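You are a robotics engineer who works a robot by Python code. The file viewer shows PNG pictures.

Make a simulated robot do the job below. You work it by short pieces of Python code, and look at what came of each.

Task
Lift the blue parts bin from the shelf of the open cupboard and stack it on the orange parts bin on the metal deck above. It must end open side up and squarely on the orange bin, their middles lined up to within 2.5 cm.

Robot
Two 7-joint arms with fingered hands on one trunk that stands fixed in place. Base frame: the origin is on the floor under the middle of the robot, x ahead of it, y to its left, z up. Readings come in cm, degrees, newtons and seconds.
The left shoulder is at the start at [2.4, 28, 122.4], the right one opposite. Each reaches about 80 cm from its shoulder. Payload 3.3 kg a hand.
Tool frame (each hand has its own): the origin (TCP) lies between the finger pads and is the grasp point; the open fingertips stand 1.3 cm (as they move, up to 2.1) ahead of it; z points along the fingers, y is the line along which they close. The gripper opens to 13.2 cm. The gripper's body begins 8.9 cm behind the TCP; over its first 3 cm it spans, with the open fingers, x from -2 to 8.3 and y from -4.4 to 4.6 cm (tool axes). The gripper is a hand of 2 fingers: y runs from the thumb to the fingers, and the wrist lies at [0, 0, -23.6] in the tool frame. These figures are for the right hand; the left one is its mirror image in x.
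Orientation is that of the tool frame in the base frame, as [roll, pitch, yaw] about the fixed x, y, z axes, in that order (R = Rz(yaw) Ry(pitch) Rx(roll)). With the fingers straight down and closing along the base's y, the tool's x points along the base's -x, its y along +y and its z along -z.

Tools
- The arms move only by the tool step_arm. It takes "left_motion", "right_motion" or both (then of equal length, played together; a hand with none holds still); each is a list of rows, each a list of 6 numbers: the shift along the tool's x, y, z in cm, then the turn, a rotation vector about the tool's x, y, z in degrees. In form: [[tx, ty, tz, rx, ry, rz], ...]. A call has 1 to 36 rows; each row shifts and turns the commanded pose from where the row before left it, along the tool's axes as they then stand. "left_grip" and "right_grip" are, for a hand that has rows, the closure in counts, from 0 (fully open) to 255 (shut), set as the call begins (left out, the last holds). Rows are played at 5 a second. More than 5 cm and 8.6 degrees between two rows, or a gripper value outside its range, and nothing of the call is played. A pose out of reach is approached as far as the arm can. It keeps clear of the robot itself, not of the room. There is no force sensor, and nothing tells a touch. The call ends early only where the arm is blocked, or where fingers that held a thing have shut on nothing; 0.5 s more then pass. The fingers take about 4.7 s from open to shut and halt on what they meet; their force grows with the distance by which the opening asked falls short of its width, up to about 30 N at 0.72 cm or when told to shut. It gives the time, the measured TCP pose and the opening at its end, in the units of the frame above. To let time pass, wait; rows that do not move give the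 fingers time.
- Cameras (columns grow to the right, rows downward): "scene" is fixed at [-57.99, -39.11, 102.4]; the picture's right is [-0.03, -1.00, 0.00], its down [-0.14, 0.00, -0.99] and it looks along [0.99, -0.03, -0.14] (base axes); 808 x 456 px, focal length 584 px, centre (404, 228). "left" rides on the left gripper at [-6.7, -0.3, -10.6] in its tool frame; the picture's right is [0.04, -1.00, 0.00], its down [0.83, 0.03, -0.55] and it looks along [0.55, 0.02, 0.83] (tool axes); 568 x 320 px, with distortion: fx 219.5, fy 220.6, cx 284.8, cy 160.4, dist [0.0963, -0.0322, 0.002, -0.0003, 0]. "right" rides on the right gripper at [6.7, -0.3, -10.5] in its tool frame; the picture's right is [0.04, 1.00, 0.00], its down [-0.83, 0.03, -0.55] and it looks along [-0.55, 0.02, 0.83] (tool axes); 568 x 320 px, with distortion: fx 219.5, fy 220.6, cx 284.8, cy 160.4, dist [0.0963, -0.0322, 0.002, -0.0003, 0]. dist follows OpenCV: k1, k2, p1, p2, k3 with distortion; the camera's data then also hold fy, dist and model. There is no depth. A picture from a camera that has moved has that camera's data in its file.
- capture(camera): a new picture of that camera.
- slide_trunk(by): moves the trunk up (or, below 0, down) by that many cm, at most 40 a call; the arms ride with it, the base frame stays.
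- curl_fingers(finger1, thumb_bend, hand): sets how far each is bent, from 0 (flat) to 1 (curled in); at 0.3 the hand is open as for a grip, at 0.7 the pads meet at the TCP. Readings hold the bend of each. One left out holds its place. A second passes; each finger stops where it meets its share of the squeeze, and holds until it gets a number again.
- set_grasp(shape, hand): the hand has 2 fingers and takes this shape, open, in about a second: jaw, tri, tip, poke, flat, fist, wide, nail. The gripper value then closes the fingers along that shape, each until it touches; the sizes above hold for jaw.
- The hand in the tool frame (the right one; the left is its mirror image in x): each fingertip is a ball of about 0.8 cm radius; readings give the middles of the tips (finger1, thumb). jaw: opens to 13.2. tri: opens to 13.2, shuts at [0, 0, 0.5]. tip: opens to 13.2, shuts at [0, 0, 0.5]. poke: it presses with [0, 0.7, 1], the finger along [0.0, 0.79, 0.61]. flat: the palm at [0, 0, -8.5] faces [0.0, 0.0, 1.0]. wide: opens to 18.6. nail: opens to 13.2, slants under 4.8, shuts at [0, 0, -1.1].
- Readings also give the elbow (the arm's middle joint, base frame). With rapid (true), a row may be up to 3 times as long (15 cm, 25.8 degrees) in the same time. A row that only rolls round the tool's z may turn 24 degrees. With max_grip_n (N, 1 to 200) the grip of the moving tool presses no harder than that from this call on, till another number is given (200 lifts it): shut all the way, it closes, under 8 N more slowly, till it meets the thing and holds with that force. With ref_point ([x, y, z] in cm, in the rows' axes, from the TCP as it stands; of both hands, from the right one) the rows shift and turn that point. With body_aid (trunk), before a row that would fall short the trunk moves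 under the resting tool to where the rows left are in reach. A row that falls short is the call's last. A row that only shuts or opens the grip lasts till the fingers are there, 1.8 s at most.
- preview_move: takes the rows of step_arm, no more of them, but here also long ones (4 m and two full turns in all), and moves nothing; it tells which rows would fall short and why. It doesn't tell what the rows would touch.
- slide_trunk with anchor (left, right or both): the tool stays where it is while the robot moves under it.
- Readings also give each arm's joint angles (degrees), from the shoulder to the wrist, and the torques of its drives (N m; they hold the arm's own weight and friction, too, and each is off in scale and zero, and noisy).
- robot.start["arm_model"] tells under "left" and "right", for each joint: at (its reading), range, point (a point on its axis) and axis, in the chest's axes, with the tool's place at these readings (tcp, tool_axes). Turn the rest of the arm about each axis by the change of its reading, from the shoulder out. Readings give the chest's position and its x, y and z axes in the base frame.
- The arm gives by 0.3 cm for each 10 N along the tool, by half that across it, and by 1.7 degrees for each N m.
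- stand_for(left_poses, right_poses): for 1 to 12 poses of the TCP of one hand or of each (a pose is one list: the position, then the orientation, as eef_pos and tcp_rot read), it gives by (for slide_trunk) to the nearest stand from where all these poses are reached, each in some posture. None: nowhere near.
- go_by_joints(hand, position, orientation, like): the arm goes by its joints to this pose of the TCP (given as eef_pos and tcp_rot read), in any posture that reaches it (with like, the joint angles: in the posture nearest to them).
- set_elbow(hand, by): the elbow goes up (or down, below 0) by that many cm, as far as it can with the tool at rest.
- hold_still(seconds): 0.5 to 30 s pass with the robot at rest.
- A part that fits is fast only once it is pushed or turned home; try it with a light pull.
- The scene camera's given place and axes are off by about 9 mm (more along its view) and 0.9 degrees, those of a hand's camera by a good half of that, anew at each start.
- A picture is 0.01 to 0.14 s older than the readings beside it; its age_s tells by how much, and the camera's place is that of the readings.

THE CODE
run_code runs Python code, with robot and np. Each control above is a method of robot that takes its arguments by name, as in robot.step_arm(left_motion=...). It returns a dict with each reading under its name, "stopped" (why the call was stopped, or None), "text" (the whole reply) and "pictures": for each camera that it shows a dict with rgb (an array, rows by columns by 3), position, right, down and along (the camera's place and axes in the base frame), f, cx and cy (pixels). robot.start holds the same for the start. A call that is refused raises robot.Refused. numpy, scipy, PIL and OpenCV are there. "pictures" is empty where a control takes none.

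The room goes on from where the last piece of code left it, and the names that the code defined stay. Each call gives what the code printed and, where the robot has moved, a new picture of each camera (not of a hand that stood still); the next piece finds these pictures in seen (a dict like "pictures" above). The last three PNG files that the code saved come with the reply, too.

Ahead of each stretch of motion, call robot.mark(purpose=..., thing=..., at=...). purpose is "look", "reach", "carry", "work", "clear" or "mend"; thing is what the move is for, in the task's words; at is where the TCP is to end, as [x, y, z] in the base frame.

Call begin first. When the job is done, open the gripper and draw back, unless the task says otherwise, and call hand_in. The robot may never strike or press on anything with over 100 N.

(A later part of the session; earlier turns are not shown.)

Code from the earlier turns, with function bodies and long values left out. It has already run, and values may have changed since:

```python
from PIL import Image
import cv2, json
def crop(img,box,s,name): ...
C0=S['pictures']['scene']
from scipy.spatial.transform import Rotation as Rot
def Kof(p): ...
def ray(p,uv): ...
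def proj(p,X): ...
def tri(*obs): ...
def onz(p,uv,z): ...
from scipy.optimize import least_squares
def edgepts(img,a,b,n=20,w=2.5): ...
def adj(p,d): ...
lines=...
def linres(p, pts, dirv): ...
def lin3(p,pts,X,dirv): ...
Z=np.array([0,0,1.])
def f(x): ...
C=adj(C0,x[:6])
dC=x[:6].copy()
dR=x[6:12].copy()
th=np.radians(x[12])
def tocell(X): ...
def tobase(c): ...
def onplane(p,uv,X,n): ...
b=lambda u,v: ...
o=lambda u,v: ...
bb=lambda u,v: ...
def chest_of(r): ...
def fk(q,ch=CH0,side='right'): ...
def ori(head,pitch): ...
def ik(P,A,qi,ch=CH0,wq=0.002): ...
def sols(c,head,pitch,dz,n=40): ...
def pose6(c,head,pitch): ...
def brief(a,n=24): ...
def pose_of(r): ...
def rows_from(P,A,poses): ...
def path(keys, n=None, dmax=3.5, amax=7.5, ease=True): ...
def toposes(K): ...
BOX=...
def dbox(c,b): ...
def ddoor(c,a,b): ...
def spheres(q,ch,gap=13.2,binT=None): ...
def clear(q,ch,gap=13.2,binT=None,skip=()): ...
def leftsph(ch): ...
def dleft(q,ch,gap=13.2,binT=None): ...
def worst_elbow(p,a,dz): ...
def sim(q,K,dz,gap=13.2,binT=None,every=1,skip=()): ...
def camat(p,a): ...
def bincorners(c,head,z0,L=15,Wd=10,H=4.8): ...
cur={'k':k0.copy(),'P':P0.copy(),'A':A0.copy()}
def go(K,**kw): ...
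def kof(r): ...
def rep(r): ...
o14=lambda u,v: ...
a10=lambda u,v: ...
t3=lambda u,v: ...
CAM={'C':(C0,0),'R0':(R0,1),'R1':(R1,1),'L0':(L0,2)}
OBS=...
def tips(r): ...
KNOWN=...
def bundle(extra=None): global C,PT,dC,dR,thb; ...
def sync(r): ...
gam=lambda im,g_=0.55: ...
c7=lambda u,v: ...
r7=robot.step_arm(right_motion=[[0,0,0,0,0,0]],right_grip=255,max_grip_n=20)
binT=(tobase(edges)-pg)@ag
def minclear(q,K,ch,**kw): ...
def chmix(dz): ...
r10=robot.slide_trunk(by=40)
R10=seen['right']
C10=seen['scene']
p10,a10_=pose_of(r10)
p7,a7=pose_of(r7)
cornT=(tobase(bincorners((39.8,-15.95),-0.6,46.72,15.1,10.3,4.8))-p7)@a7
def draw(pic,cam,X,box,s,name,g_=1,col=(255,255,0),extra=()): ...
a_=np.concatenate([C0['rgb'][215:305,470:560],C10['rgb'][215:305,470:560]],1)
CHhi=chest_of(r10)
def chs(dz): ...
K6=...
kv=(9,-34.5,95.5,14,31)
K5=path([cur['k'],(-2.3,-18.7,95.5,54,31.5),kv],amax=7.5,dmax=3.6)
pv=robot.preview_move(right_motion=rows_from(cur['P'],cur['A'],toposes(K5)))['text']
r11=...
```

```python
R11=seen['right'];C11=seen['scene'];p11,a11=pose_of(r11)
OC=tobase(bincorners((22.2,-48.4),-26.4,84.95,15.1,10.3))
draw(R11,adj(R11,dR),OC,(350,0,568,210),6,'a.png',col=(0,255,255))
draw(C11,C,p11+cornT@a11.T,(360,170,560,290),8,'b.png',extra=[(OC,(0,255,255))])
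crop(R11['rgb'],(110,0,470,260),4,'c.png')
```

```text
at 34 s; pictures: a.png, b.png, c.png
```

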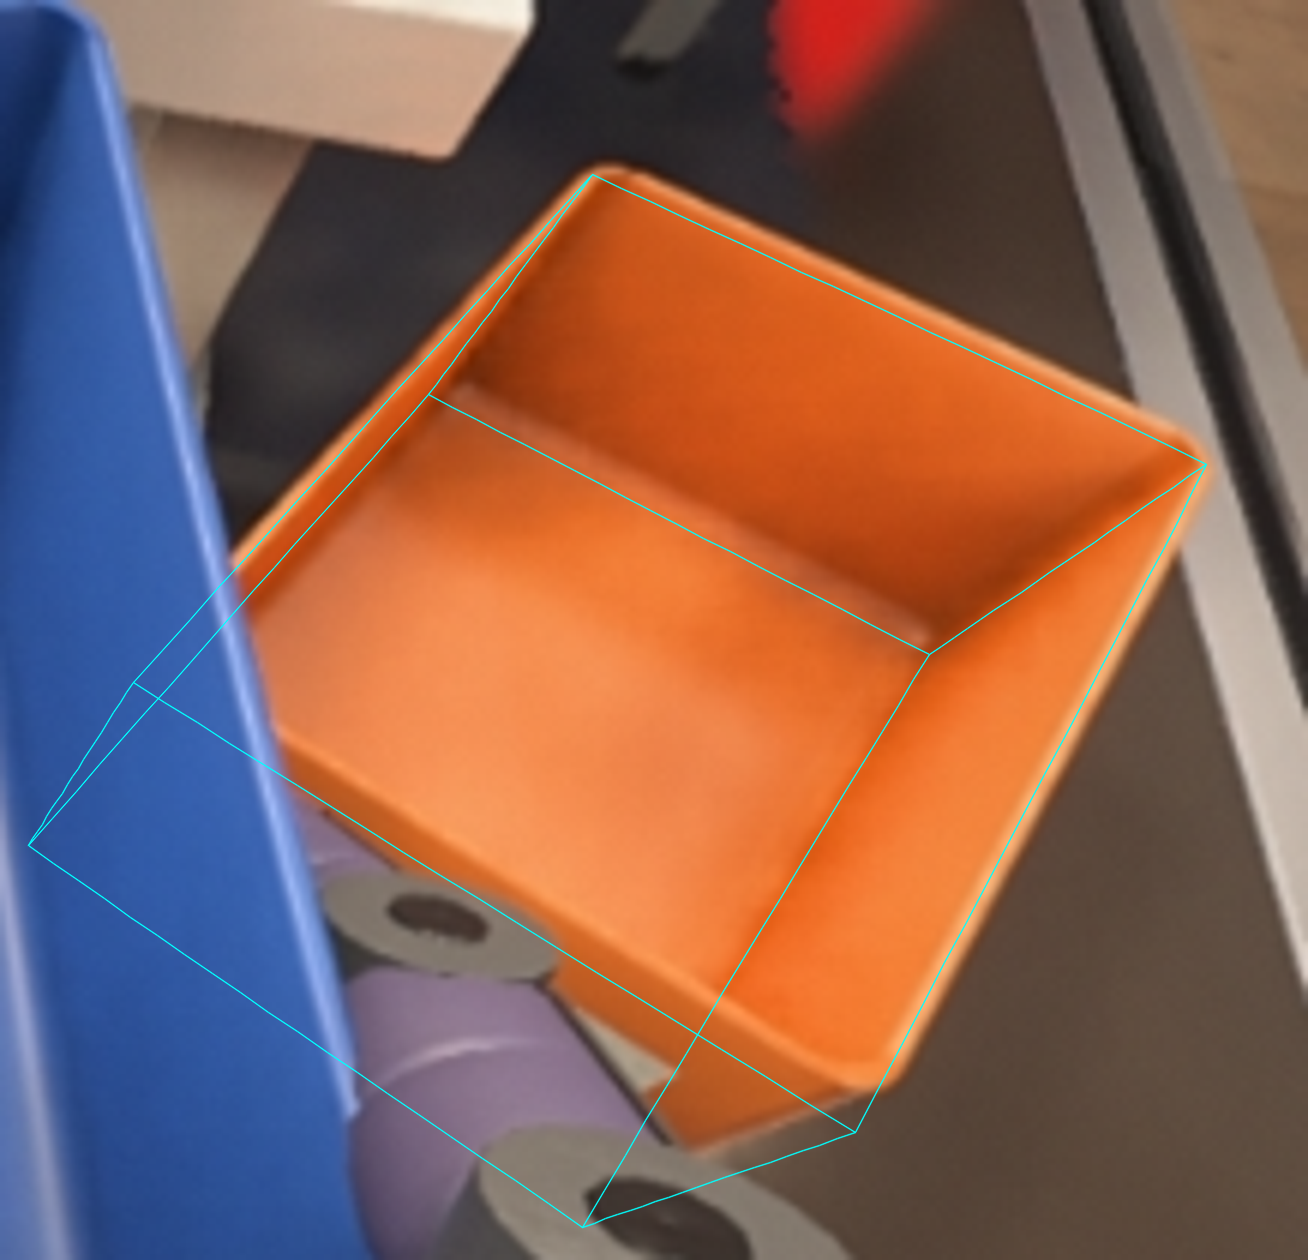

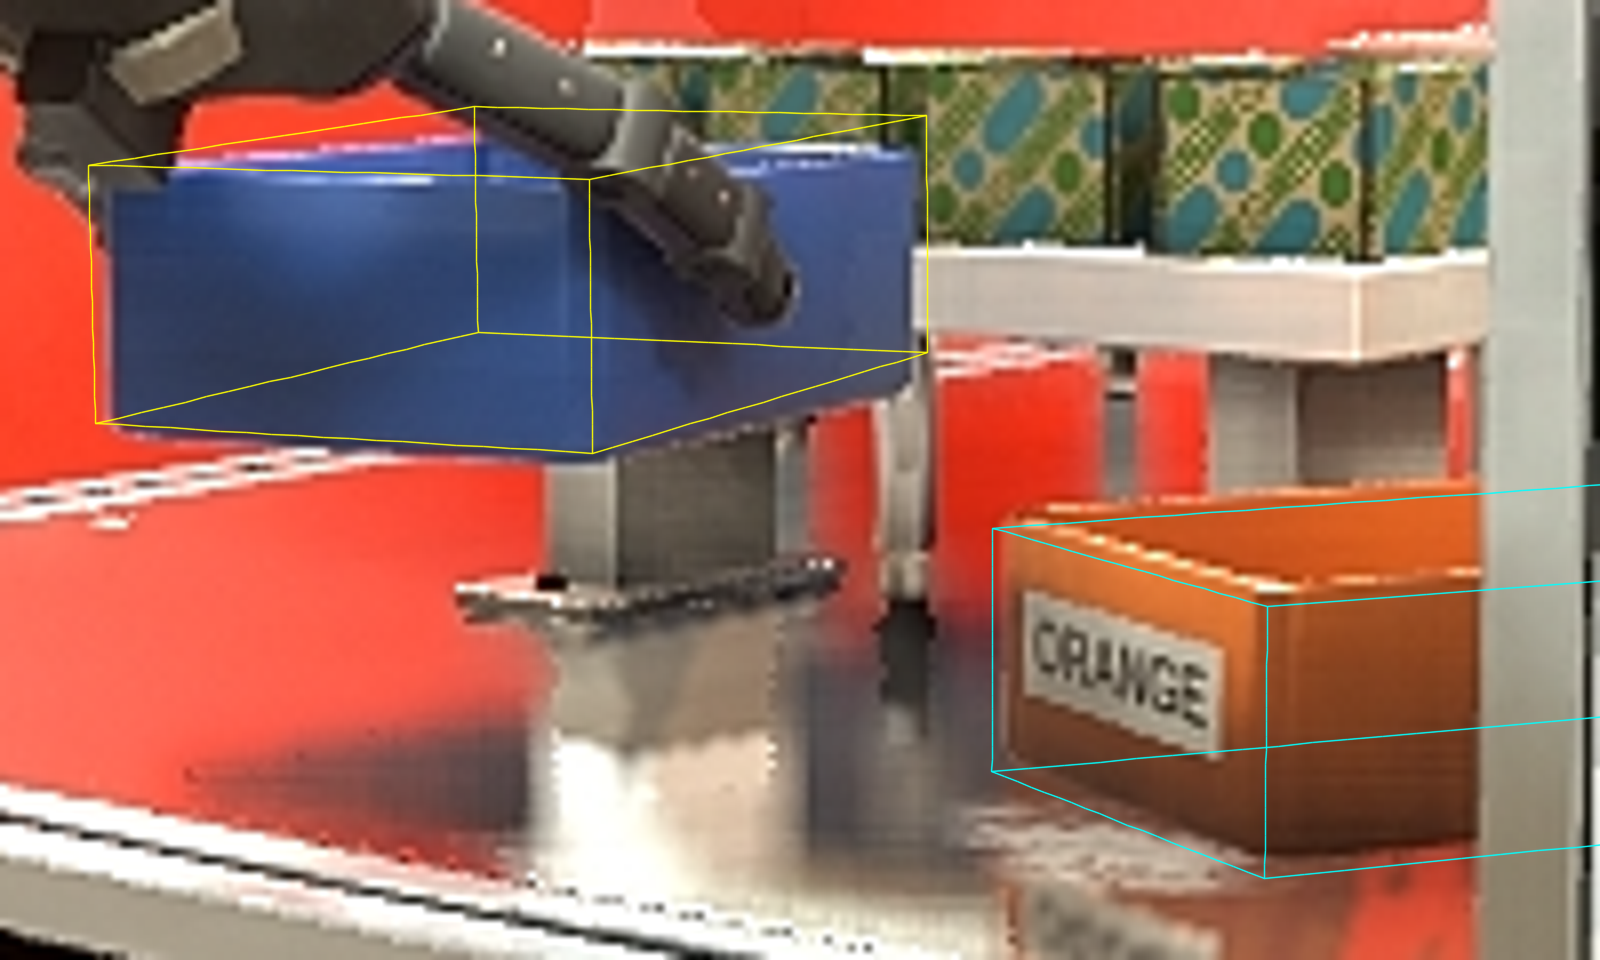

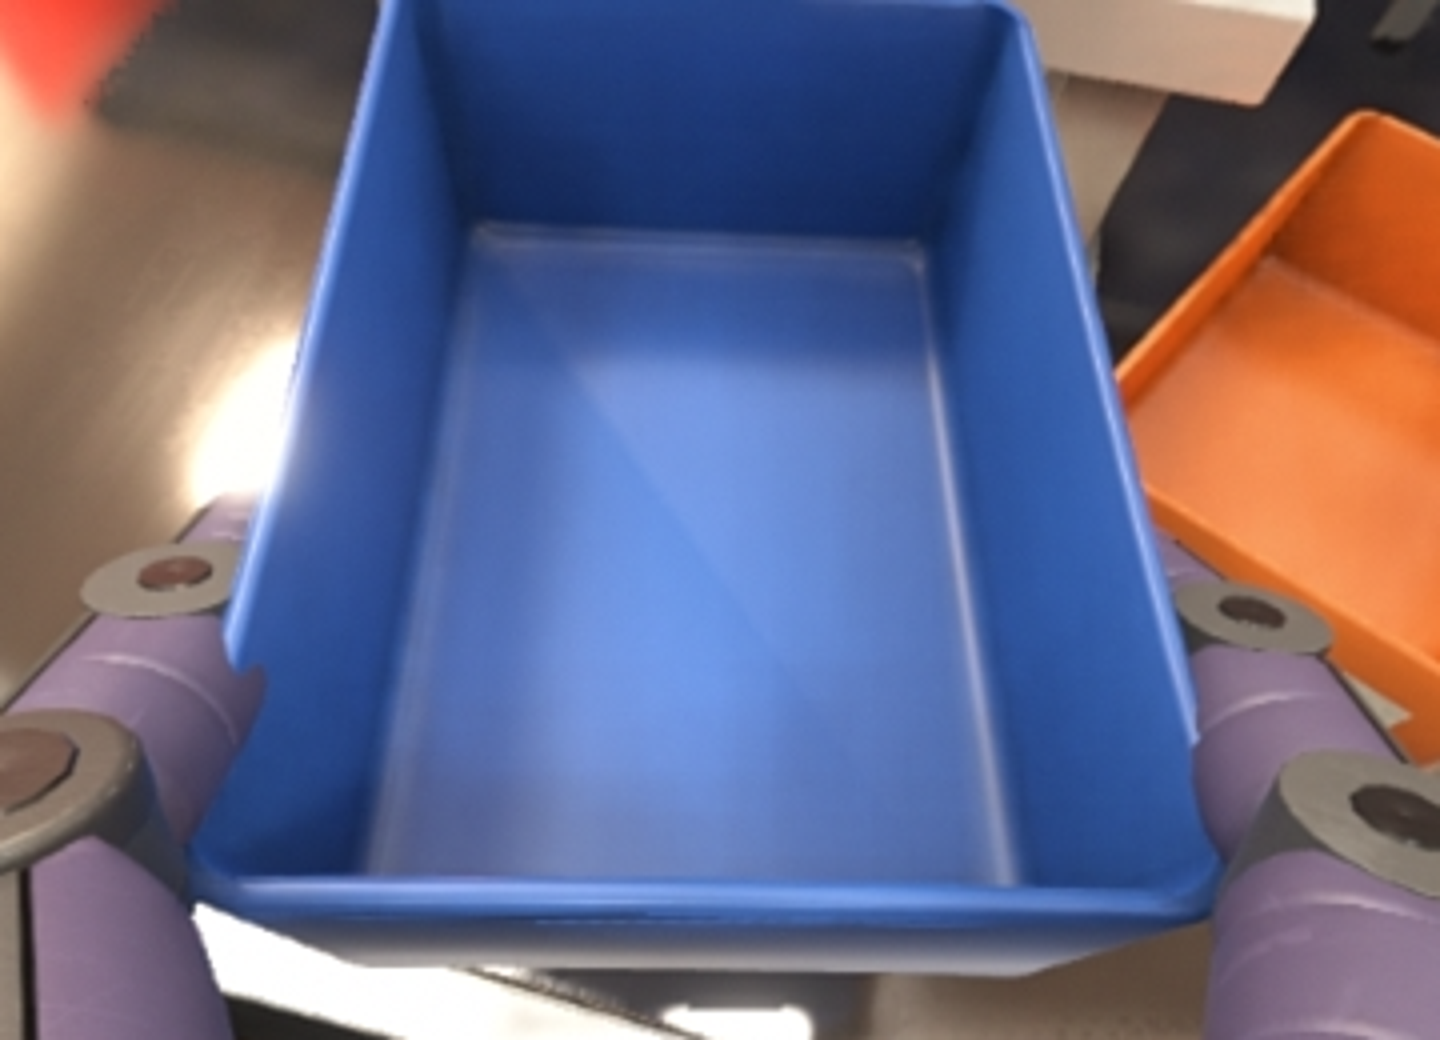

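```python
r6_=lambda u,v:(350+u/6,v/6);r4_=lambda u,v:(110+u/4,v/4);c8=lambda u,v:(360+u/8,170+v/8)
def man(a,b,n=4): return np.linspace(a,b,n)
CAM['R11']=(R11,1)
# (camera, side, top?, inset, points, sigma)
EO=[('R11','L',1,0,edgepts(R11['rgb'],r6_(260,522),r6_(565,193),6,1.5),.4),('R11','B',1,0,edgepts(R11['rgb'],r6_(665,179),r6_(1110,388),6,1.5),.4),
('R11','R',1,0,edgepts(R11['rgb'],r6_(1172,565),r6_(915,1050),6,1.5),.4),('R11','F',1,0,man(r6_(290,755),r6_(810,1068),2),.7),
('C','L',1,.1,man(o14(320,256),o14(1040,203),3),.5),('C','F',1,.12,man(o14(260,287),o14(660,398),3),.4),('C','R',1,.12,man(o14(750,395),o14(1040,372),3),.4),
('C','R',0,0,man(o14(730,860),o14(1035,828),3),.5),('C','F',0,0,man(o14(260,712),o14(640,855),3),.7),
('R1','F',1,.12,man(a10(200,692),a10(700,636),2),.5),('R1','L',1,.12,man(a10(745,660),a10(890,890),2),.5),('R1','L',0,0,man(a10(815,390),a10(955,665),2),.7),('R1','F',0,0,man(a10(270,395),a10(770,345),2),.7)]
EB=[('R11','L',1,0,edgepts(R11['rgb'],r4_(370,20),r4_(305,310),4,1.5),.6),('R11','L',1,0,np.array([r4_(228,615)]),.7),('R11','R',1,0,edgepts(R11['rgb'],r4_(1035,45),r4_(1150,510),6,1.5),.5),
('R11','F',1,0,man(r4_(280,912),r4_(1140,922),2),1),('R11','F',0,0,man(r4_(370,966),r4_(1010,975),2),.7),('R11','B',1,0,np.array([r6_(40,3)]),.7),
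('C','F',0,0,man(c8(130,433),c8(570,464),3),.4),('C','R',0,0,man(c8(620,458),c8(895,393),3),.4),('C','L',1,.1,man(c8(190,162),c8(460,138),3),.5),('C','B',1,.1,man(c8(720,145),c8(880,150),2),.5),
('C','F',1,.12,man(c8(200,172),c8(540,184),3),.4),('C','R',1,.12,man(c8(750,170),c8(890,155),2),.4)]
SIL=[('o',(-1,1),o14(212,480)),('b',(-1,1),c8(108,300)),('b',(1,-1),c8(913,280))]
def edge_res(cams,E,T,Rm,dims):
    L_,W_,H_=dims;out=[]
    for c,side,top,ins,pts,sg in E:
        X={'L':(0,W_/2-ins),'R':(0,-W_/2+ins),'F':(-L_/2+ins,0),'B':(L_/2-ins,0)}[side]
        d=Rm[:,0] if side in 'LR' else Rm[:,1]
        out.append(lin3(cams[c],pts,T+Rm@[X[0],X[1],H_*top],d)/sg)
    return out
def frame(v): # w,u,z,head,pitch(down),roll
    return tobase(v[:3]),Rot.from_euler('ZYX',[np.degrees(th)+v[3],v[4],v[5]],degrees=True).as_matrix()
OBS['screw']+=[('R10',r4_(1390,441),.6)];CAM['R10']=(R10,1)
OBS['stRB']=[('C',o(908,385),.6),('R11',r6_(450,160),.6)];OBS['stRT']=[('C',o(908,310),.6),('R11',r6_(533,35),.6)]
KNOWN.append((tips(r11)[0],c8(762,290)))
names=list(OBS);X0=np.array([tri(*[(CAM[c][0],uv) for c,uv,_ in OBS[n]])[0] for n in names])
def F(x):
    d=x[:18].reshape(3,6);cams={k:adj(p,d[i]) for k,(p,i) in CAM.items()};C=cams['C']
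    t_=np.radians(x[18]);W=np.array([np.cos(t_),np.sin(t_),0]);U=np.cross(Z,W);X=dict(zip(names,x[32:].reshape(-1,3)))
    r=[x[:3]/[.5,.5,.8],x[3:6]/.55,x[6:18]/.3]
    r+=[linres(C,np.r_[lines['v1'],lines['v1b']][::2],Z)/.3,linres(C,lines['v2'][::2],Z)/.3,linres(C,lines['v3'][::2],Z)/.4]
    r+=[linres(C,lines[k][::2],dv)/.25 for k,dv in (('railbot',U),('shelfback',U),('shelfside',W),('leftrailtop',W))]
    r+=[(proj(C,P_)[0]-uv)/.8 for P_,uv in KNOWN]
    for n in names:
        for c,uv,s_ in OBS[n]: r.append((proj(cams[c],X[n])[0]-uv)/s_)
    r.append(np.array([X['O'][2]-X['Oin'][2],X['shL'][2]-X['shR'][2],X['lTL'][2]-X['lTR'][2],X['lBL'][2]-X['lBR'][2],(X['shL']-X['shR'])@W])/.05)
    dims=x[19:22];fo=frame(np.r_[x[22:26],0,0]);fb=frame(x[26:32])
    r+=edge_res(cams,EO,*fo,dims)+edge_res(cams,EB,*fb,dims)
    for wch,(i,j),uv in SIL:
        T,Rm=fo if wch=='o' else fb;o_,v=ray(C,uv);n=np.cross(v,Rm[:,2]);n/=np.linalg.norm(n)
        r.append([(abs((T+Rm@[i*(dims[0]/2-.6),j*(dims[1]/2-.6),2]-o_)@n)-.6)/.05])
    return np.concatenate(r)
s=least_squares(F,np.r_[dC,dR,np.zeros(6),-45,15.1,10.3,4.8,22.8,-48.7,85,-26.4,12,-33.7,92.3,14,2,0,X0.ravel()],loss='soft_l1');x=s.x
sd=np.sqrt(np.diag(np.linalg.inv(s.jac.T@s.jac)))
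print(x[:18].reshape(3,6),s.cost,len(s.fun));print('dims',x[19:22],'orange',x[22:26],sd[22:26],'blue',x[26:32],sd[26:32])
for n,v in zip(names,x[32:].reshape(-1,3)): print(n,tocell(v))
dC=x[:6];dR=x[6:12];C=adj(C0,dC);dims=x[19:22];vo=np.r_[x[22:26],0,0];vb=x[26:32]
def corners(T,Rm): return T+bincorners((0,0),0,0,*dims)@Rm.T
draw(R11,adj(R11,dR),corners(*frame(vb)),(130,0,568,260),4,'a.png',extra=[(corners(*frame(vo)),(0,255,255))])
draw(C11,C,corners(*frame(vb)),(360,170,560,290),8,'b.png',extra=[(corners(*frame(vo)),(0,255,255))])
Tb,Rb=frame(vb);hT=a11.T@(Tb-p11);hR=a11.T@Rb
def tcp_for(v):
    T,Rm=frame(v);A=Rm@hR.T;return T-A@hT,A
def k_of(p,a): return kof({'right_eef_pos':p,'right_tcp_rot':Rot.from_matrix(a).as_euler('xyz',degrees=True)})
print('set-down',k_of(*tcp_for(vo+[0,0,dims[2],0,0,0])))
```

```text
[[ 0.22 -0.86  0.22  0.15 -0.68  0.85]
 [-0.14  0.38  0.65  0.3   0.33  0.2 ]
 [-0.03  0.05  0.04 -0.08 -0.08  0.04]] 34.4777080474911 230
dims [14.83 10.37  4.77] orange [ 22.19 -48.34  85.35 -26.61] [0.09 0.06 0.07 0.26] blue [ 11.95 -33.69  92.26  14.84   1.04   0.76] [0.08 0.06 0.07 0.24 0.19 0.3 ]
O [ 0.25  0.34 84.97]
Oin [ 4.14  0.29 84.98]
screw [ 7.61 -2.8  85.3 ]
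lTL [ 17.17 -41.71  88.82]
lTR [ 13.88 -48.48  88.82]
lBR [ 13.77 -48.49  86.76]
lBL [ 17.15 -41.73  86.78]
shL [ 6.65 -0.02 46.64]
shR [  6.8  -60.96  46.64]
stT [ 26.25 -18.8   94.11]
stB [ 26.4  -18.7   92.39]
foot [ 25.03 -19.48  85.45]
cloth [ 22.34 -24.81  46.86]
gbBR [ 16.04 -12.57  50.57]
stRB [ 26.42 -43.18  92.4 ]
stRT [ 26.38 -43.21  94.19]
set-down [ 19.43 -46.85  93.25 -27.28  30.45   0.54]
at 34 s; pictures: a.png, b.png
```

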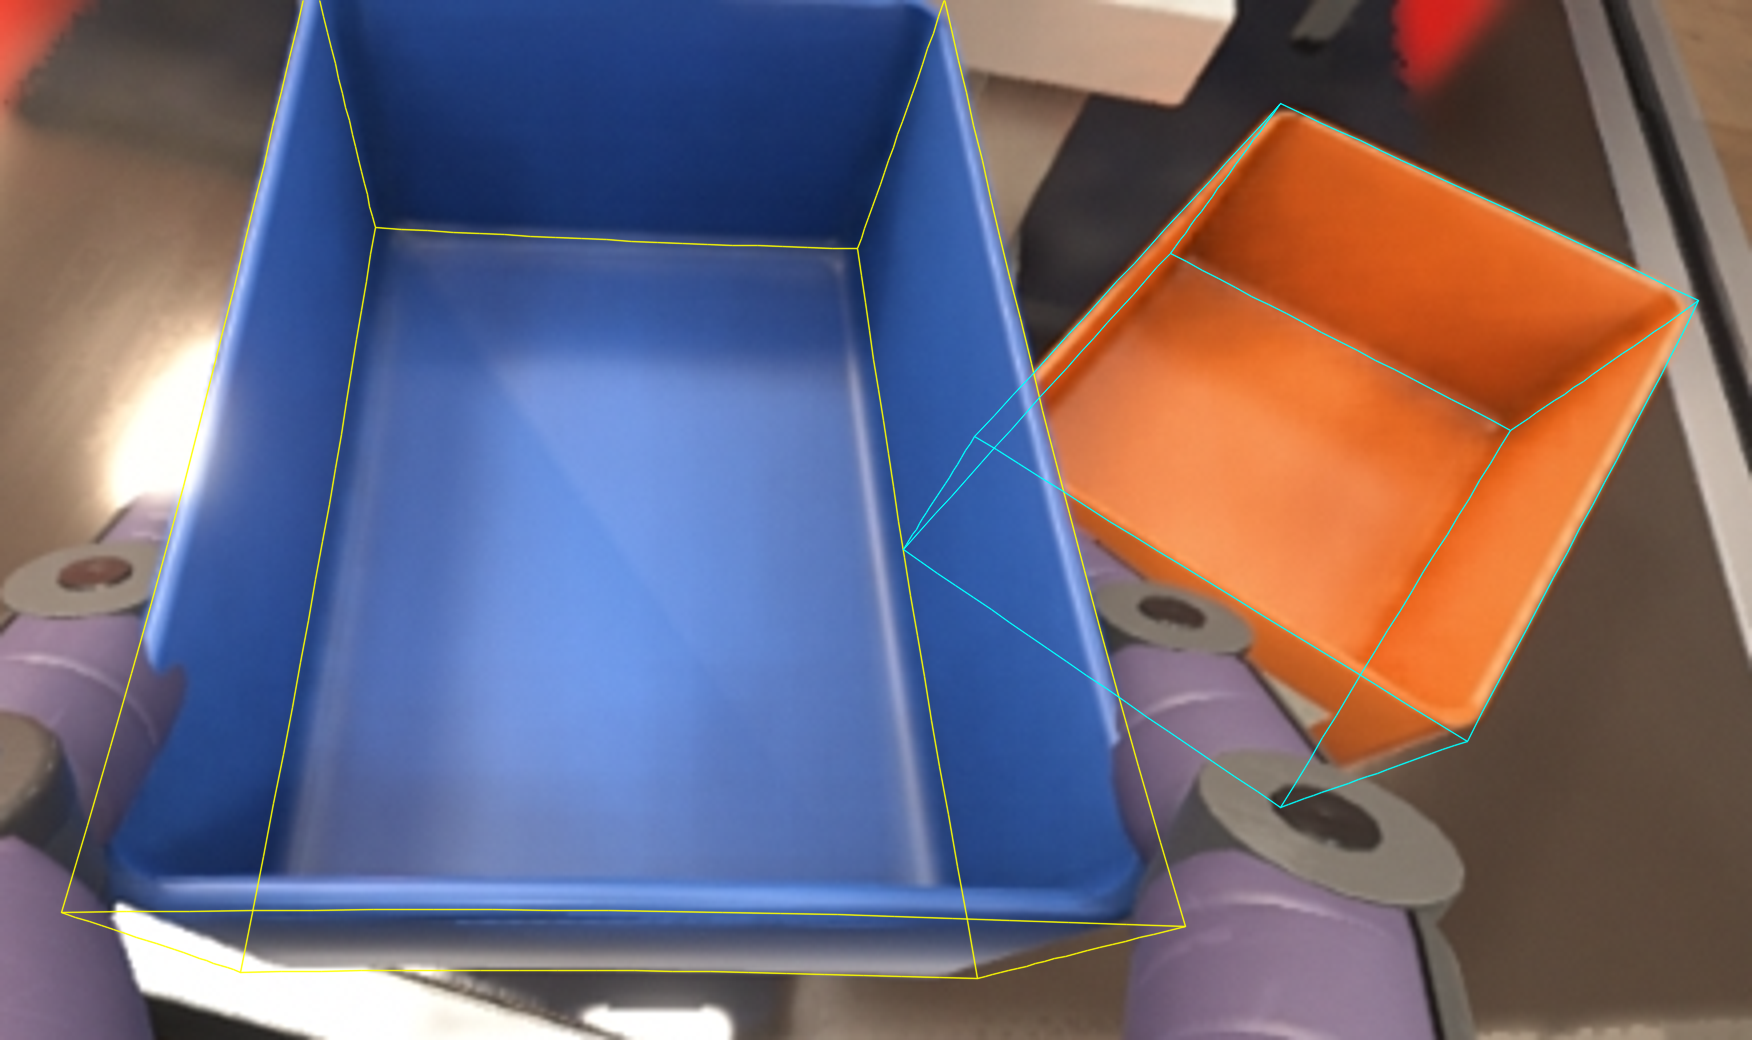

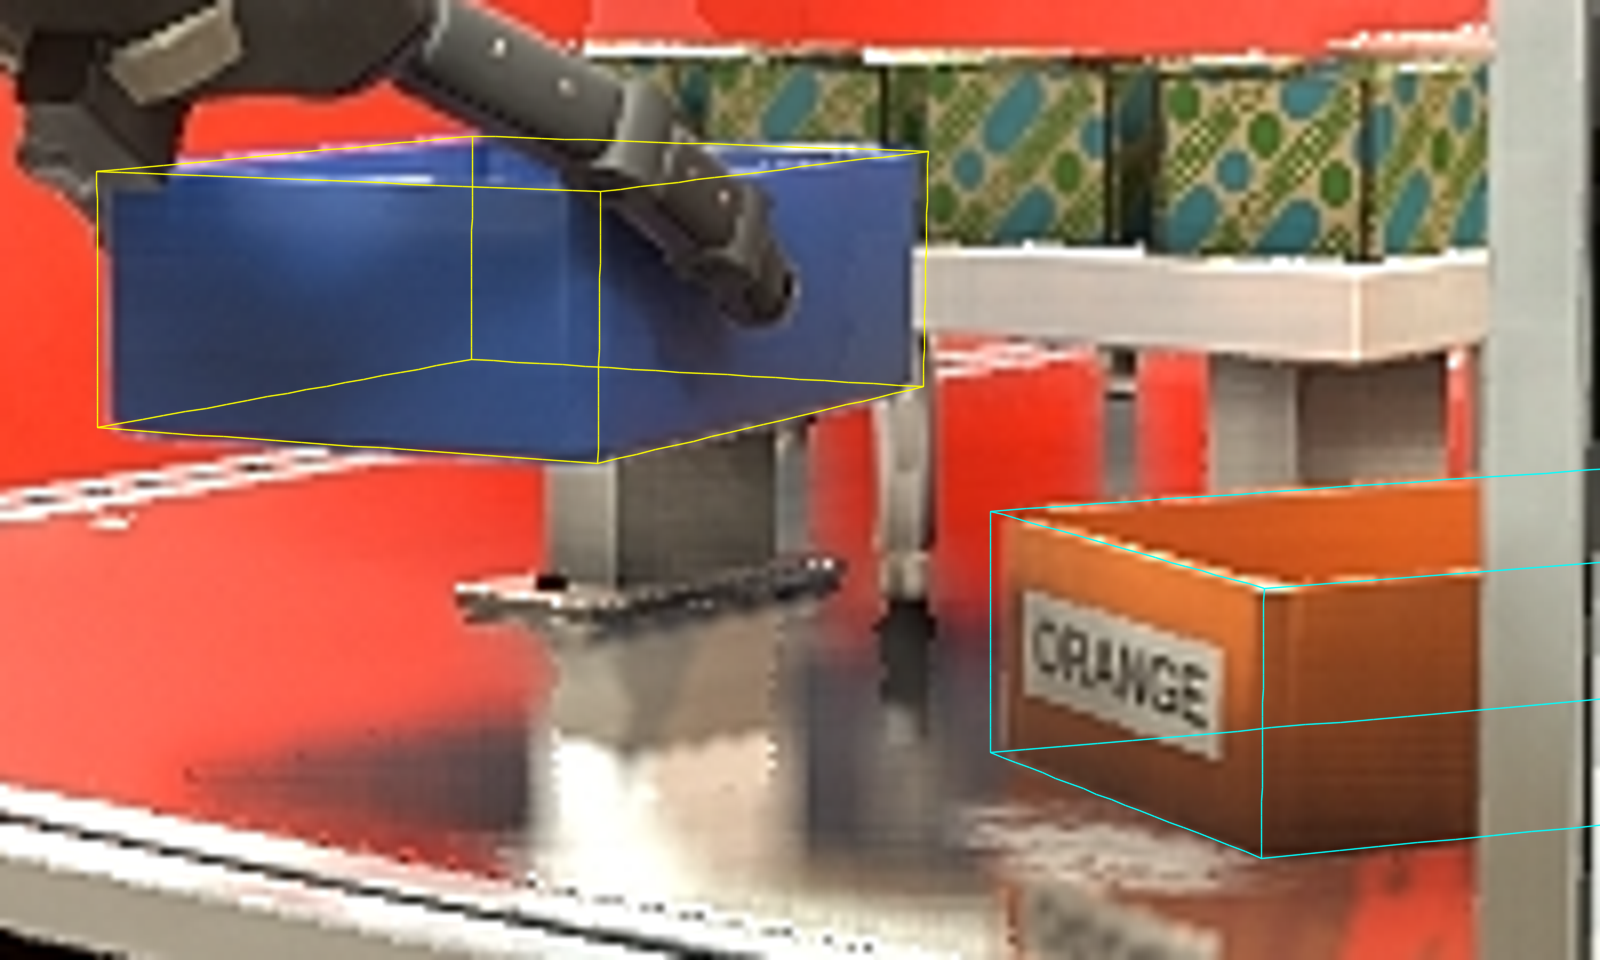

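```python
EB=[('R11','L',1,0,edgepts(R11['rgb'],r4_(370,20),r4_(325,215),4,1.5),.5),('R11','R',1,0,edgepts(R11['rgb'],r4_(1035,45),r4_(1080,235),4,1.5),.5)]+EB[3:]
s=least_squares(F,x,loss='soft_l1');x=s.x
print(x[:18].reshape(3,6),s.cost);print('dims',x[19:22],'orange',x[22:26],'blue',x[26:32])
dC=x[:6];dR=x[6:12];C=adj(C0,dC);dims=x[19:22];vo=np.r_[x[22:26],0,0];vb=x[26:32]
Tb,Rb=frame(vb);hT=a11.T@(Tb-p11);hR=a11.T@Rb
ks=k_of(*tcp_for(vo+[0,0,dims[2],0,0,0]));print('set-down',ks)
cs=corners(hT,hR);binT=np.concatenate([np.linspace(cs[k+i],cs[k+(i+1)%4],16) for k in (0,4) for i in range(4)])
BOX['stand']=((26.3,-43.2,85),(36,-18.7,98.2))
K6=path([cur['k'],(11,-42.5,95.6,-5,30.5),(13,-46.8,95.4,-16,30.2),(16.3,-47.3,95,-23,30),(ks[0],ks[1],ks[2]+1.0,ks[3],30)],amax=6,dmax=2.7)
q5=sim(np.array(r11['right_joint angles']),K6,10,11,binT)
pv=robot.preview_move(right_motion=rows_from(cur['P'],cur['A'],toposes(K6)))['text'];print(pv)
if pv.startswith('every') and minclear(np.array(r11['right_joint angles']),K6,CHhi,gap=11,binT=binT)>1.0: r12=go(K6)
```

```text
[[ 0.17 -0.87  0.26  0.15 -0.66  0.85]
 [-0.1   0.38  0.65  0.32  0.25  0.22]
 [-0.03  0.06  0.04 -0.1  -0.09  0.05]] 33.135505447139
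dims [14.83 10.35  4.77] orange [ 22.16 -48.33  85.36 -26.56] blue [ 11.95 -33.65  92.25  14.65   1.05   0.73]
set-down [ 19.38 -46.87  93.26 -27.05  30.44   0.51]
[  9 -35  96  12  31] q [-37   6  -6 134  44 -37  86] e0.0 elb [-30 -57 108] [(5.7, 'stand', 'bin'), (7.2, 'deck', 'bin')] L 24.8 we 0.7
[  9 -37  96   8  31] q [-36   4  -4 134  46 -37  85] e0.0 elb [-30 -56 107] [(5.6, 'stand', 'bin'), (7.3, 'deck', 'bin')] L 25.2 we 0.8
[ 10 -39  96   2  31] q [-35   2  -2 133  50 -36  83] e0.0 elb [-31 -55 107] [(5.5, 'stand', 'bin'), (7.4, 'deck', 'bin')] L 25.1 we 0.4
[ 11 -42  96  -3  31] q [-33   0   0 133  53 -37  82] e0.0 elb [-31 -54 107] [(4.8, 'stand', 'bin'), (7.4, 'deck', 'bin')] L 24.7 we 0.5
[ 12 -44  96  -9  30] q [-31  -1   3 132  56 -37  81] e0.0 elb [-30 -53 106] [(3.6, 'stand', 'bin'), (7.4, 'deck', 'bin')] L 24.5 we -0.1
[ 12 -46  95 -14  30] q [-28  -2   6 130  59 -38  80] e0.0 elb [-29 -52 105] [(2.4, 'stand', 'bin'), (7.3, 'deck', 'bin')] L 24.4 we 0.3
[ 14 -47  95 -19  30] q [-21  -3   8 125  64 -38  76] e0.0 elb [-27 -49 104] [(2.5, 'stand', 'bin'), (6.0, 'rpost', 'bin')] L 23.1 we 0.2
[ 17 -47  95 -24  30] q [-13  -2  11 119  67 -37  74] e0.0 elb [-24 -46 103] [(2.4, 'stand', 'bin'), (5.2, 'rpost', 'bin')] L 22.5 we 0.1
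[ 19 -47  94 -26  30] q [ -8  -2  12 113  68 -37  74] e0.0 elb [-22 -45 103] [(1.7, 'stand', 'bin'), (5.1, 'rpost', 'bin')] L 22.5 we 0.6
[ 19 -47  94 -27  30] q [ -6  -1  12 111  69 -36  74] e0.0 elb [-21 -44 103] [(1.2, 'stand', 'bin'), (5.2, 'rpost', 'bin')] L 22.5 we 1.1
every row is in reach
right fingertips at the last pose, as now bent (base frame): [[22.9, -61.2, 93.7], [34.3, -57.4, 93.7]]
t 36.1 stopped None
tcp cell [ 19.38 -46.66  94.2  -26.89  30.3    0.35] gap 11.81 elbow [-21.49 -43.82 103.07]
q [-6.0, -2.5, 12.9, 112.3, 68.4, -36.2, 72.5] tau [4.49, 2.99, -0.06, 4.14, -0.58, 0.68, 0.1] tips [[0.0, 5.86, 0.93], [-0.04, -5.99, 0.88]]
chest [0.37, -0.22, 132.32] [0.007, -0.0015, 1.0] [-60.5, 15.6] left [-21.05  -6.76 120.77]
at 36 s; pictures: scene, right
```

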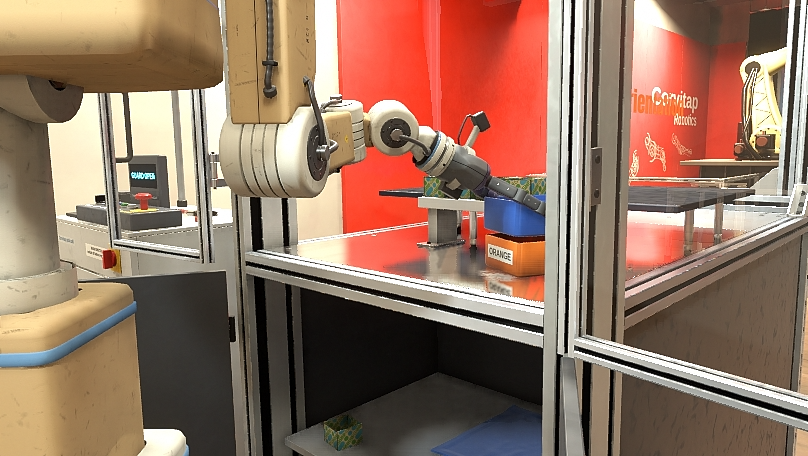

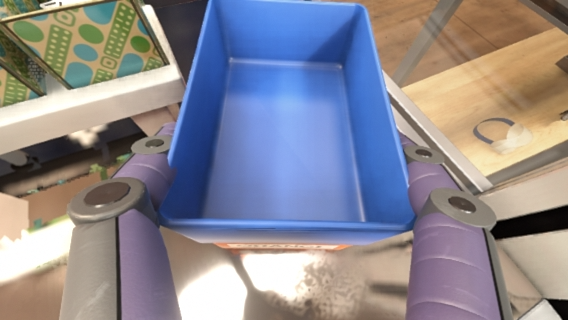

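```python
R12=seen['right'];C12=seen['scene'];p12,a12=pose_of(r12)
cb=corners(p12+a12@hT,a12@hR);co=corners(*frame(vo))
draw(C12,C,cb,(470,185,560,290),11,'b.png',extra=[(co,(0,255,255))])
crop(C12['rgb'],(470,185,560,290),11,'c.png')
draw(R12,adj(R12,dR),cb,(140,190,440,280),6,'a.png',extra=[(co,(0,255,255))])
print(proj(adj(R12,dR),[PT['lTL'],PT['lTR'],PT['lBL'],PT['lBR'],tobase([26.4,-43.2,94.19]),tobase([26.4,-43.2,92.4])]))
```

```text
[[223.6  244.16]
 [337.36 244.49]
 [229.54 247.55]
 [331.25 249.02]
 [179.3   76.31]
 [189.86  97.34]]
at 36 s; pictures: b.png, c.png, a.png
```

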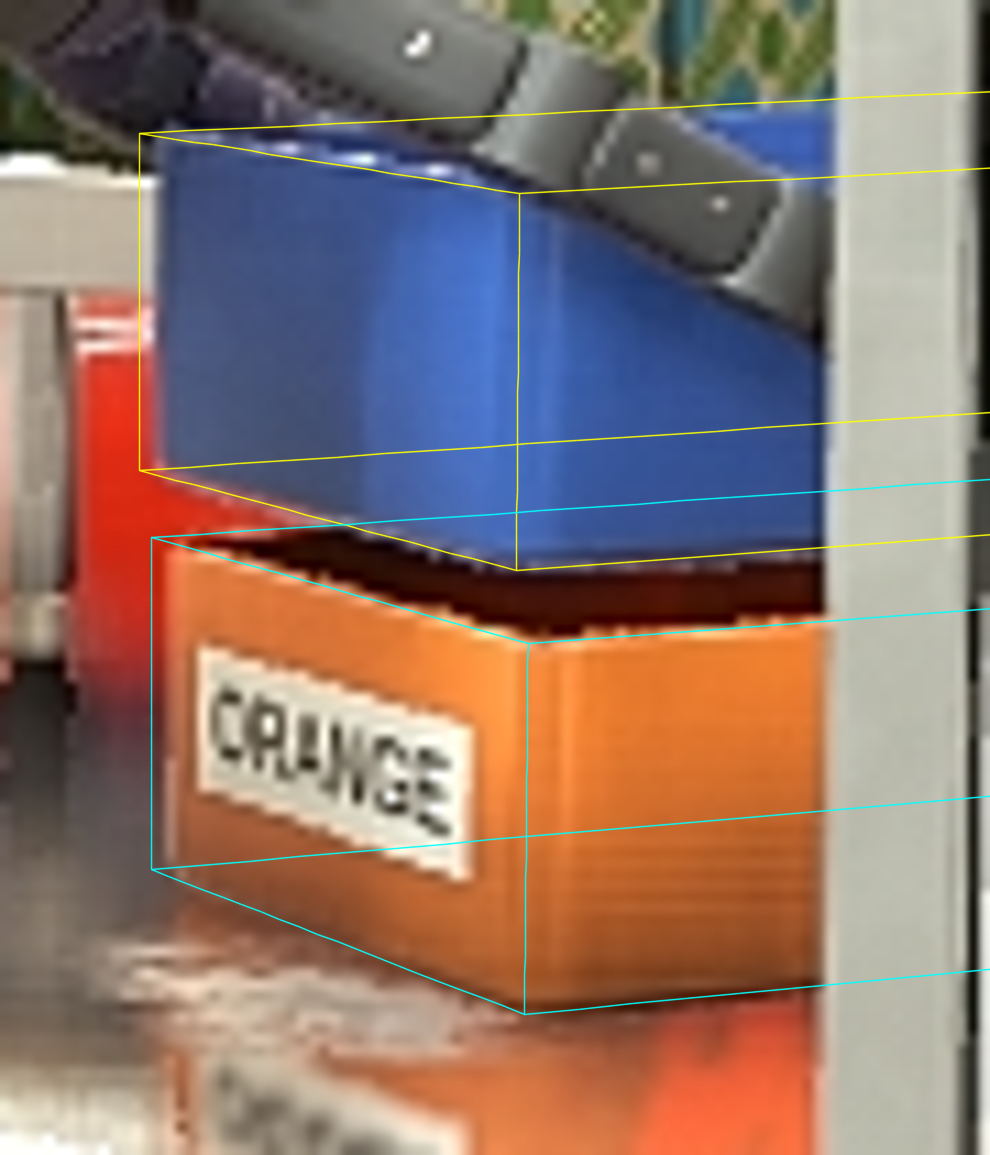

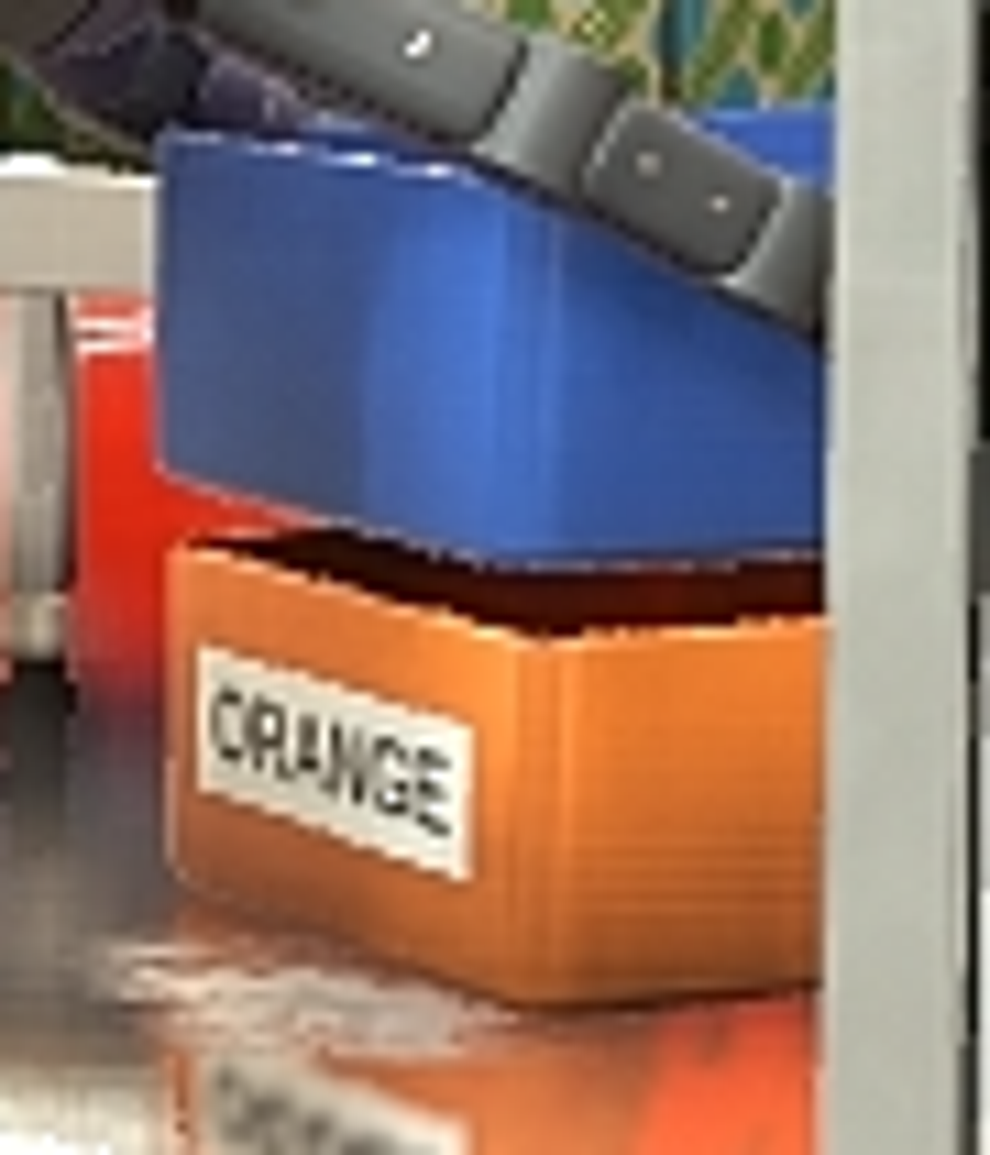

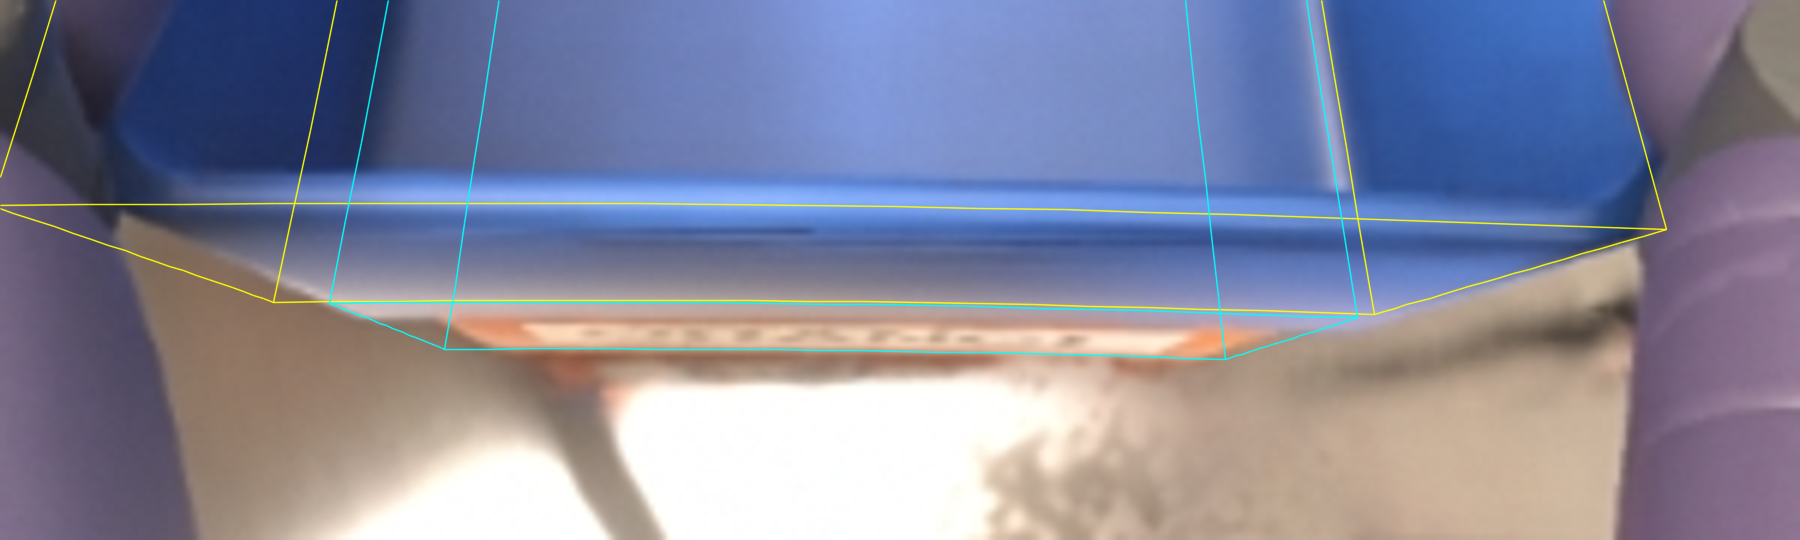

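```python
h=np.radians(vo[3]);Fo=np.array([np.cos(h),np.sin(h)]);Lo=np.array([-np.sin(h),np.cos(h)])
d=np.r_[0.09*Fo-0.11*Lo,-0.92,0,-0.8]
k=cur['k'].copy()
K7=np.array([k+d*[.7,.7,.4,0,.7],k+d*[1,1,.75,0,1],k+d])
r13=go(K7)
R13=robot.capture(camera='right')['pictures']['right'];C13=robot.capture(camera='scene')['pictures']['scene']
crop(C13['rgb'],(470,185,560,290),11,'c.png')
crop(R13['rgb'],(140,190,440,280),6,'a.png')
```

```text
t 36.9 stopped None
tcp cell [ 19.53 -47.01  93.48 -27.09  29.5    0.34] gap 11.81 elbow [-21.78 -44.13 103.16]
q [-6.9, -2.1, 12.8, 109.9, 66.3, -34.7, 76.3] tau [3.15, 0.47, -0.21, 2.22, -0.27, 0.12, 0.11] tips [[0.0, 5.86, 0.93], [-0.04, -5.99, 0.88]]
chest [0.35, -0.18, 132.33] [0.0068, -0.0012, 1.0] [-60.5, 15.6] left [-21.07  -6.75 120.77]
at 37 s; pictures: scene, right, c.png, a.png
```

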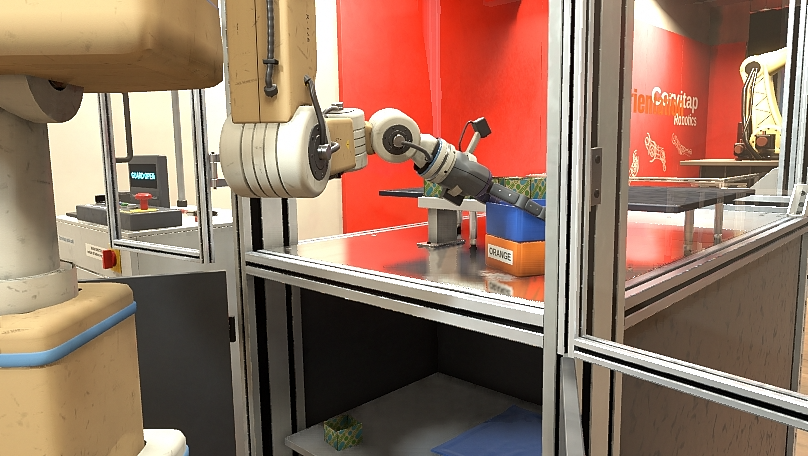

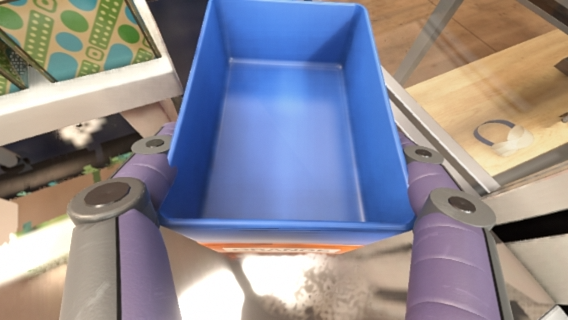

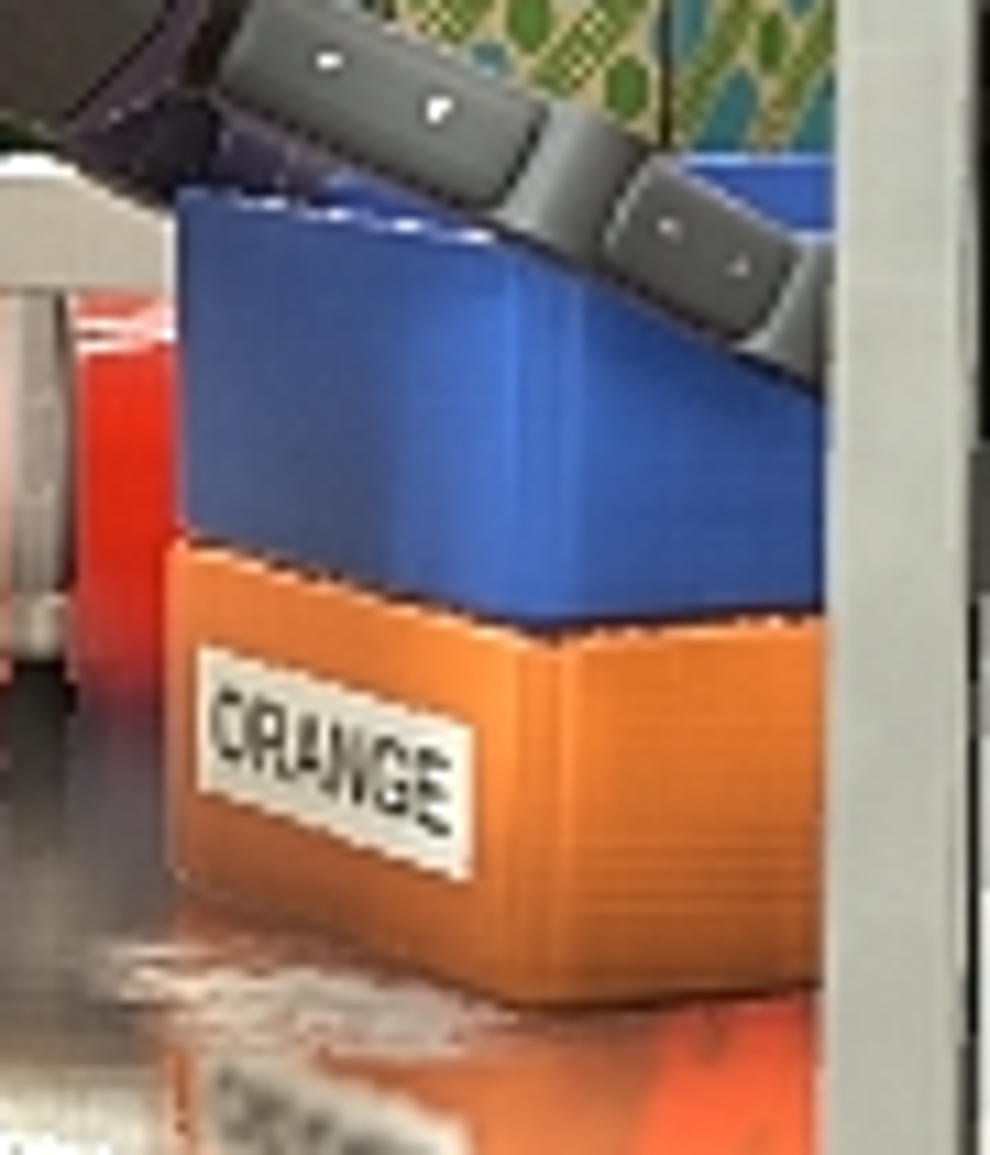

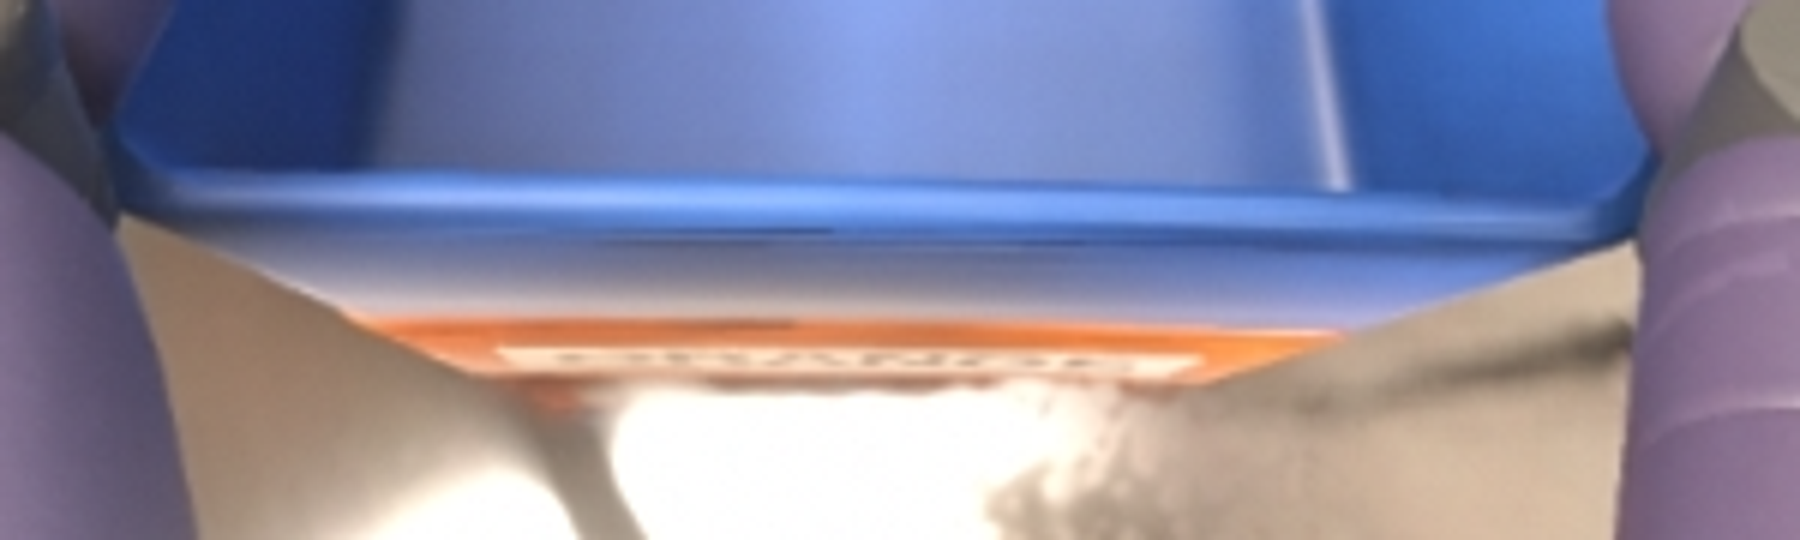

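```python
r14=go(np.array([cur['k']+[0,0,-0.25,0,0]]))
robot.mark(purpose='clear',thing='blue parts bin',at=[float(v) for v in tobase([7,-40.5,95])])
r15=robot.step_arm(right_motion=[[0,0,0,0,0,0]],right_grip=0);rep(r15)
R15=robot.capture(camera='right')['pictures']['right'];C15=robot.capture(camera='scene')['pictures']['scene']
crop(C15['rgb'],(470,185,560,290),11,'c.png')
```

```text
t 37.5 stopped None
tcp cell [ 19.48 -47.13  93.35 -26.69  29.4    0.34] gap 11.81 elbow [-21.78 -44.13 103.16]
q [-6.8, -2.0, 13.0, 109.5, 66.0, -34.7, 76.6] tau [2.0, -0.64, -0.55, 0.15, 0.03, -1.72, 0.13] tips [[0.0, 5.86, 0.93], [-0.04, -5.99, 0.88]]
chest [0.35, -0.01, 132.38] [0.0061, -0.0003, 1.0] [-60.5, 15.6] left [-21.13  -6.73 120.83]
t 38.8 stopped None
tcp cell [ 19.56 -47.06  93.05 -26.84  29.9    0.15] gap 13.11 elbow [-21.78 -44.13 103.16]
q [-7.0, -2.0, 13.0, 109.4, 65.7, -34.9, 77.2] tau [2.95, 1.08, -0.29, 2.36, -0.23, 0.04, 0.1] tips [[0.01, 7.72, 0.39], [0.01, -7.74, 0.24]]
chest [0.31, -0.19, 132.32] [0.0067, -0.0011, 1.0] [-60.5, 15.6] left [-21.11  -6.61 120.63]
at 39 s; pictures: scene, right, c.png
```

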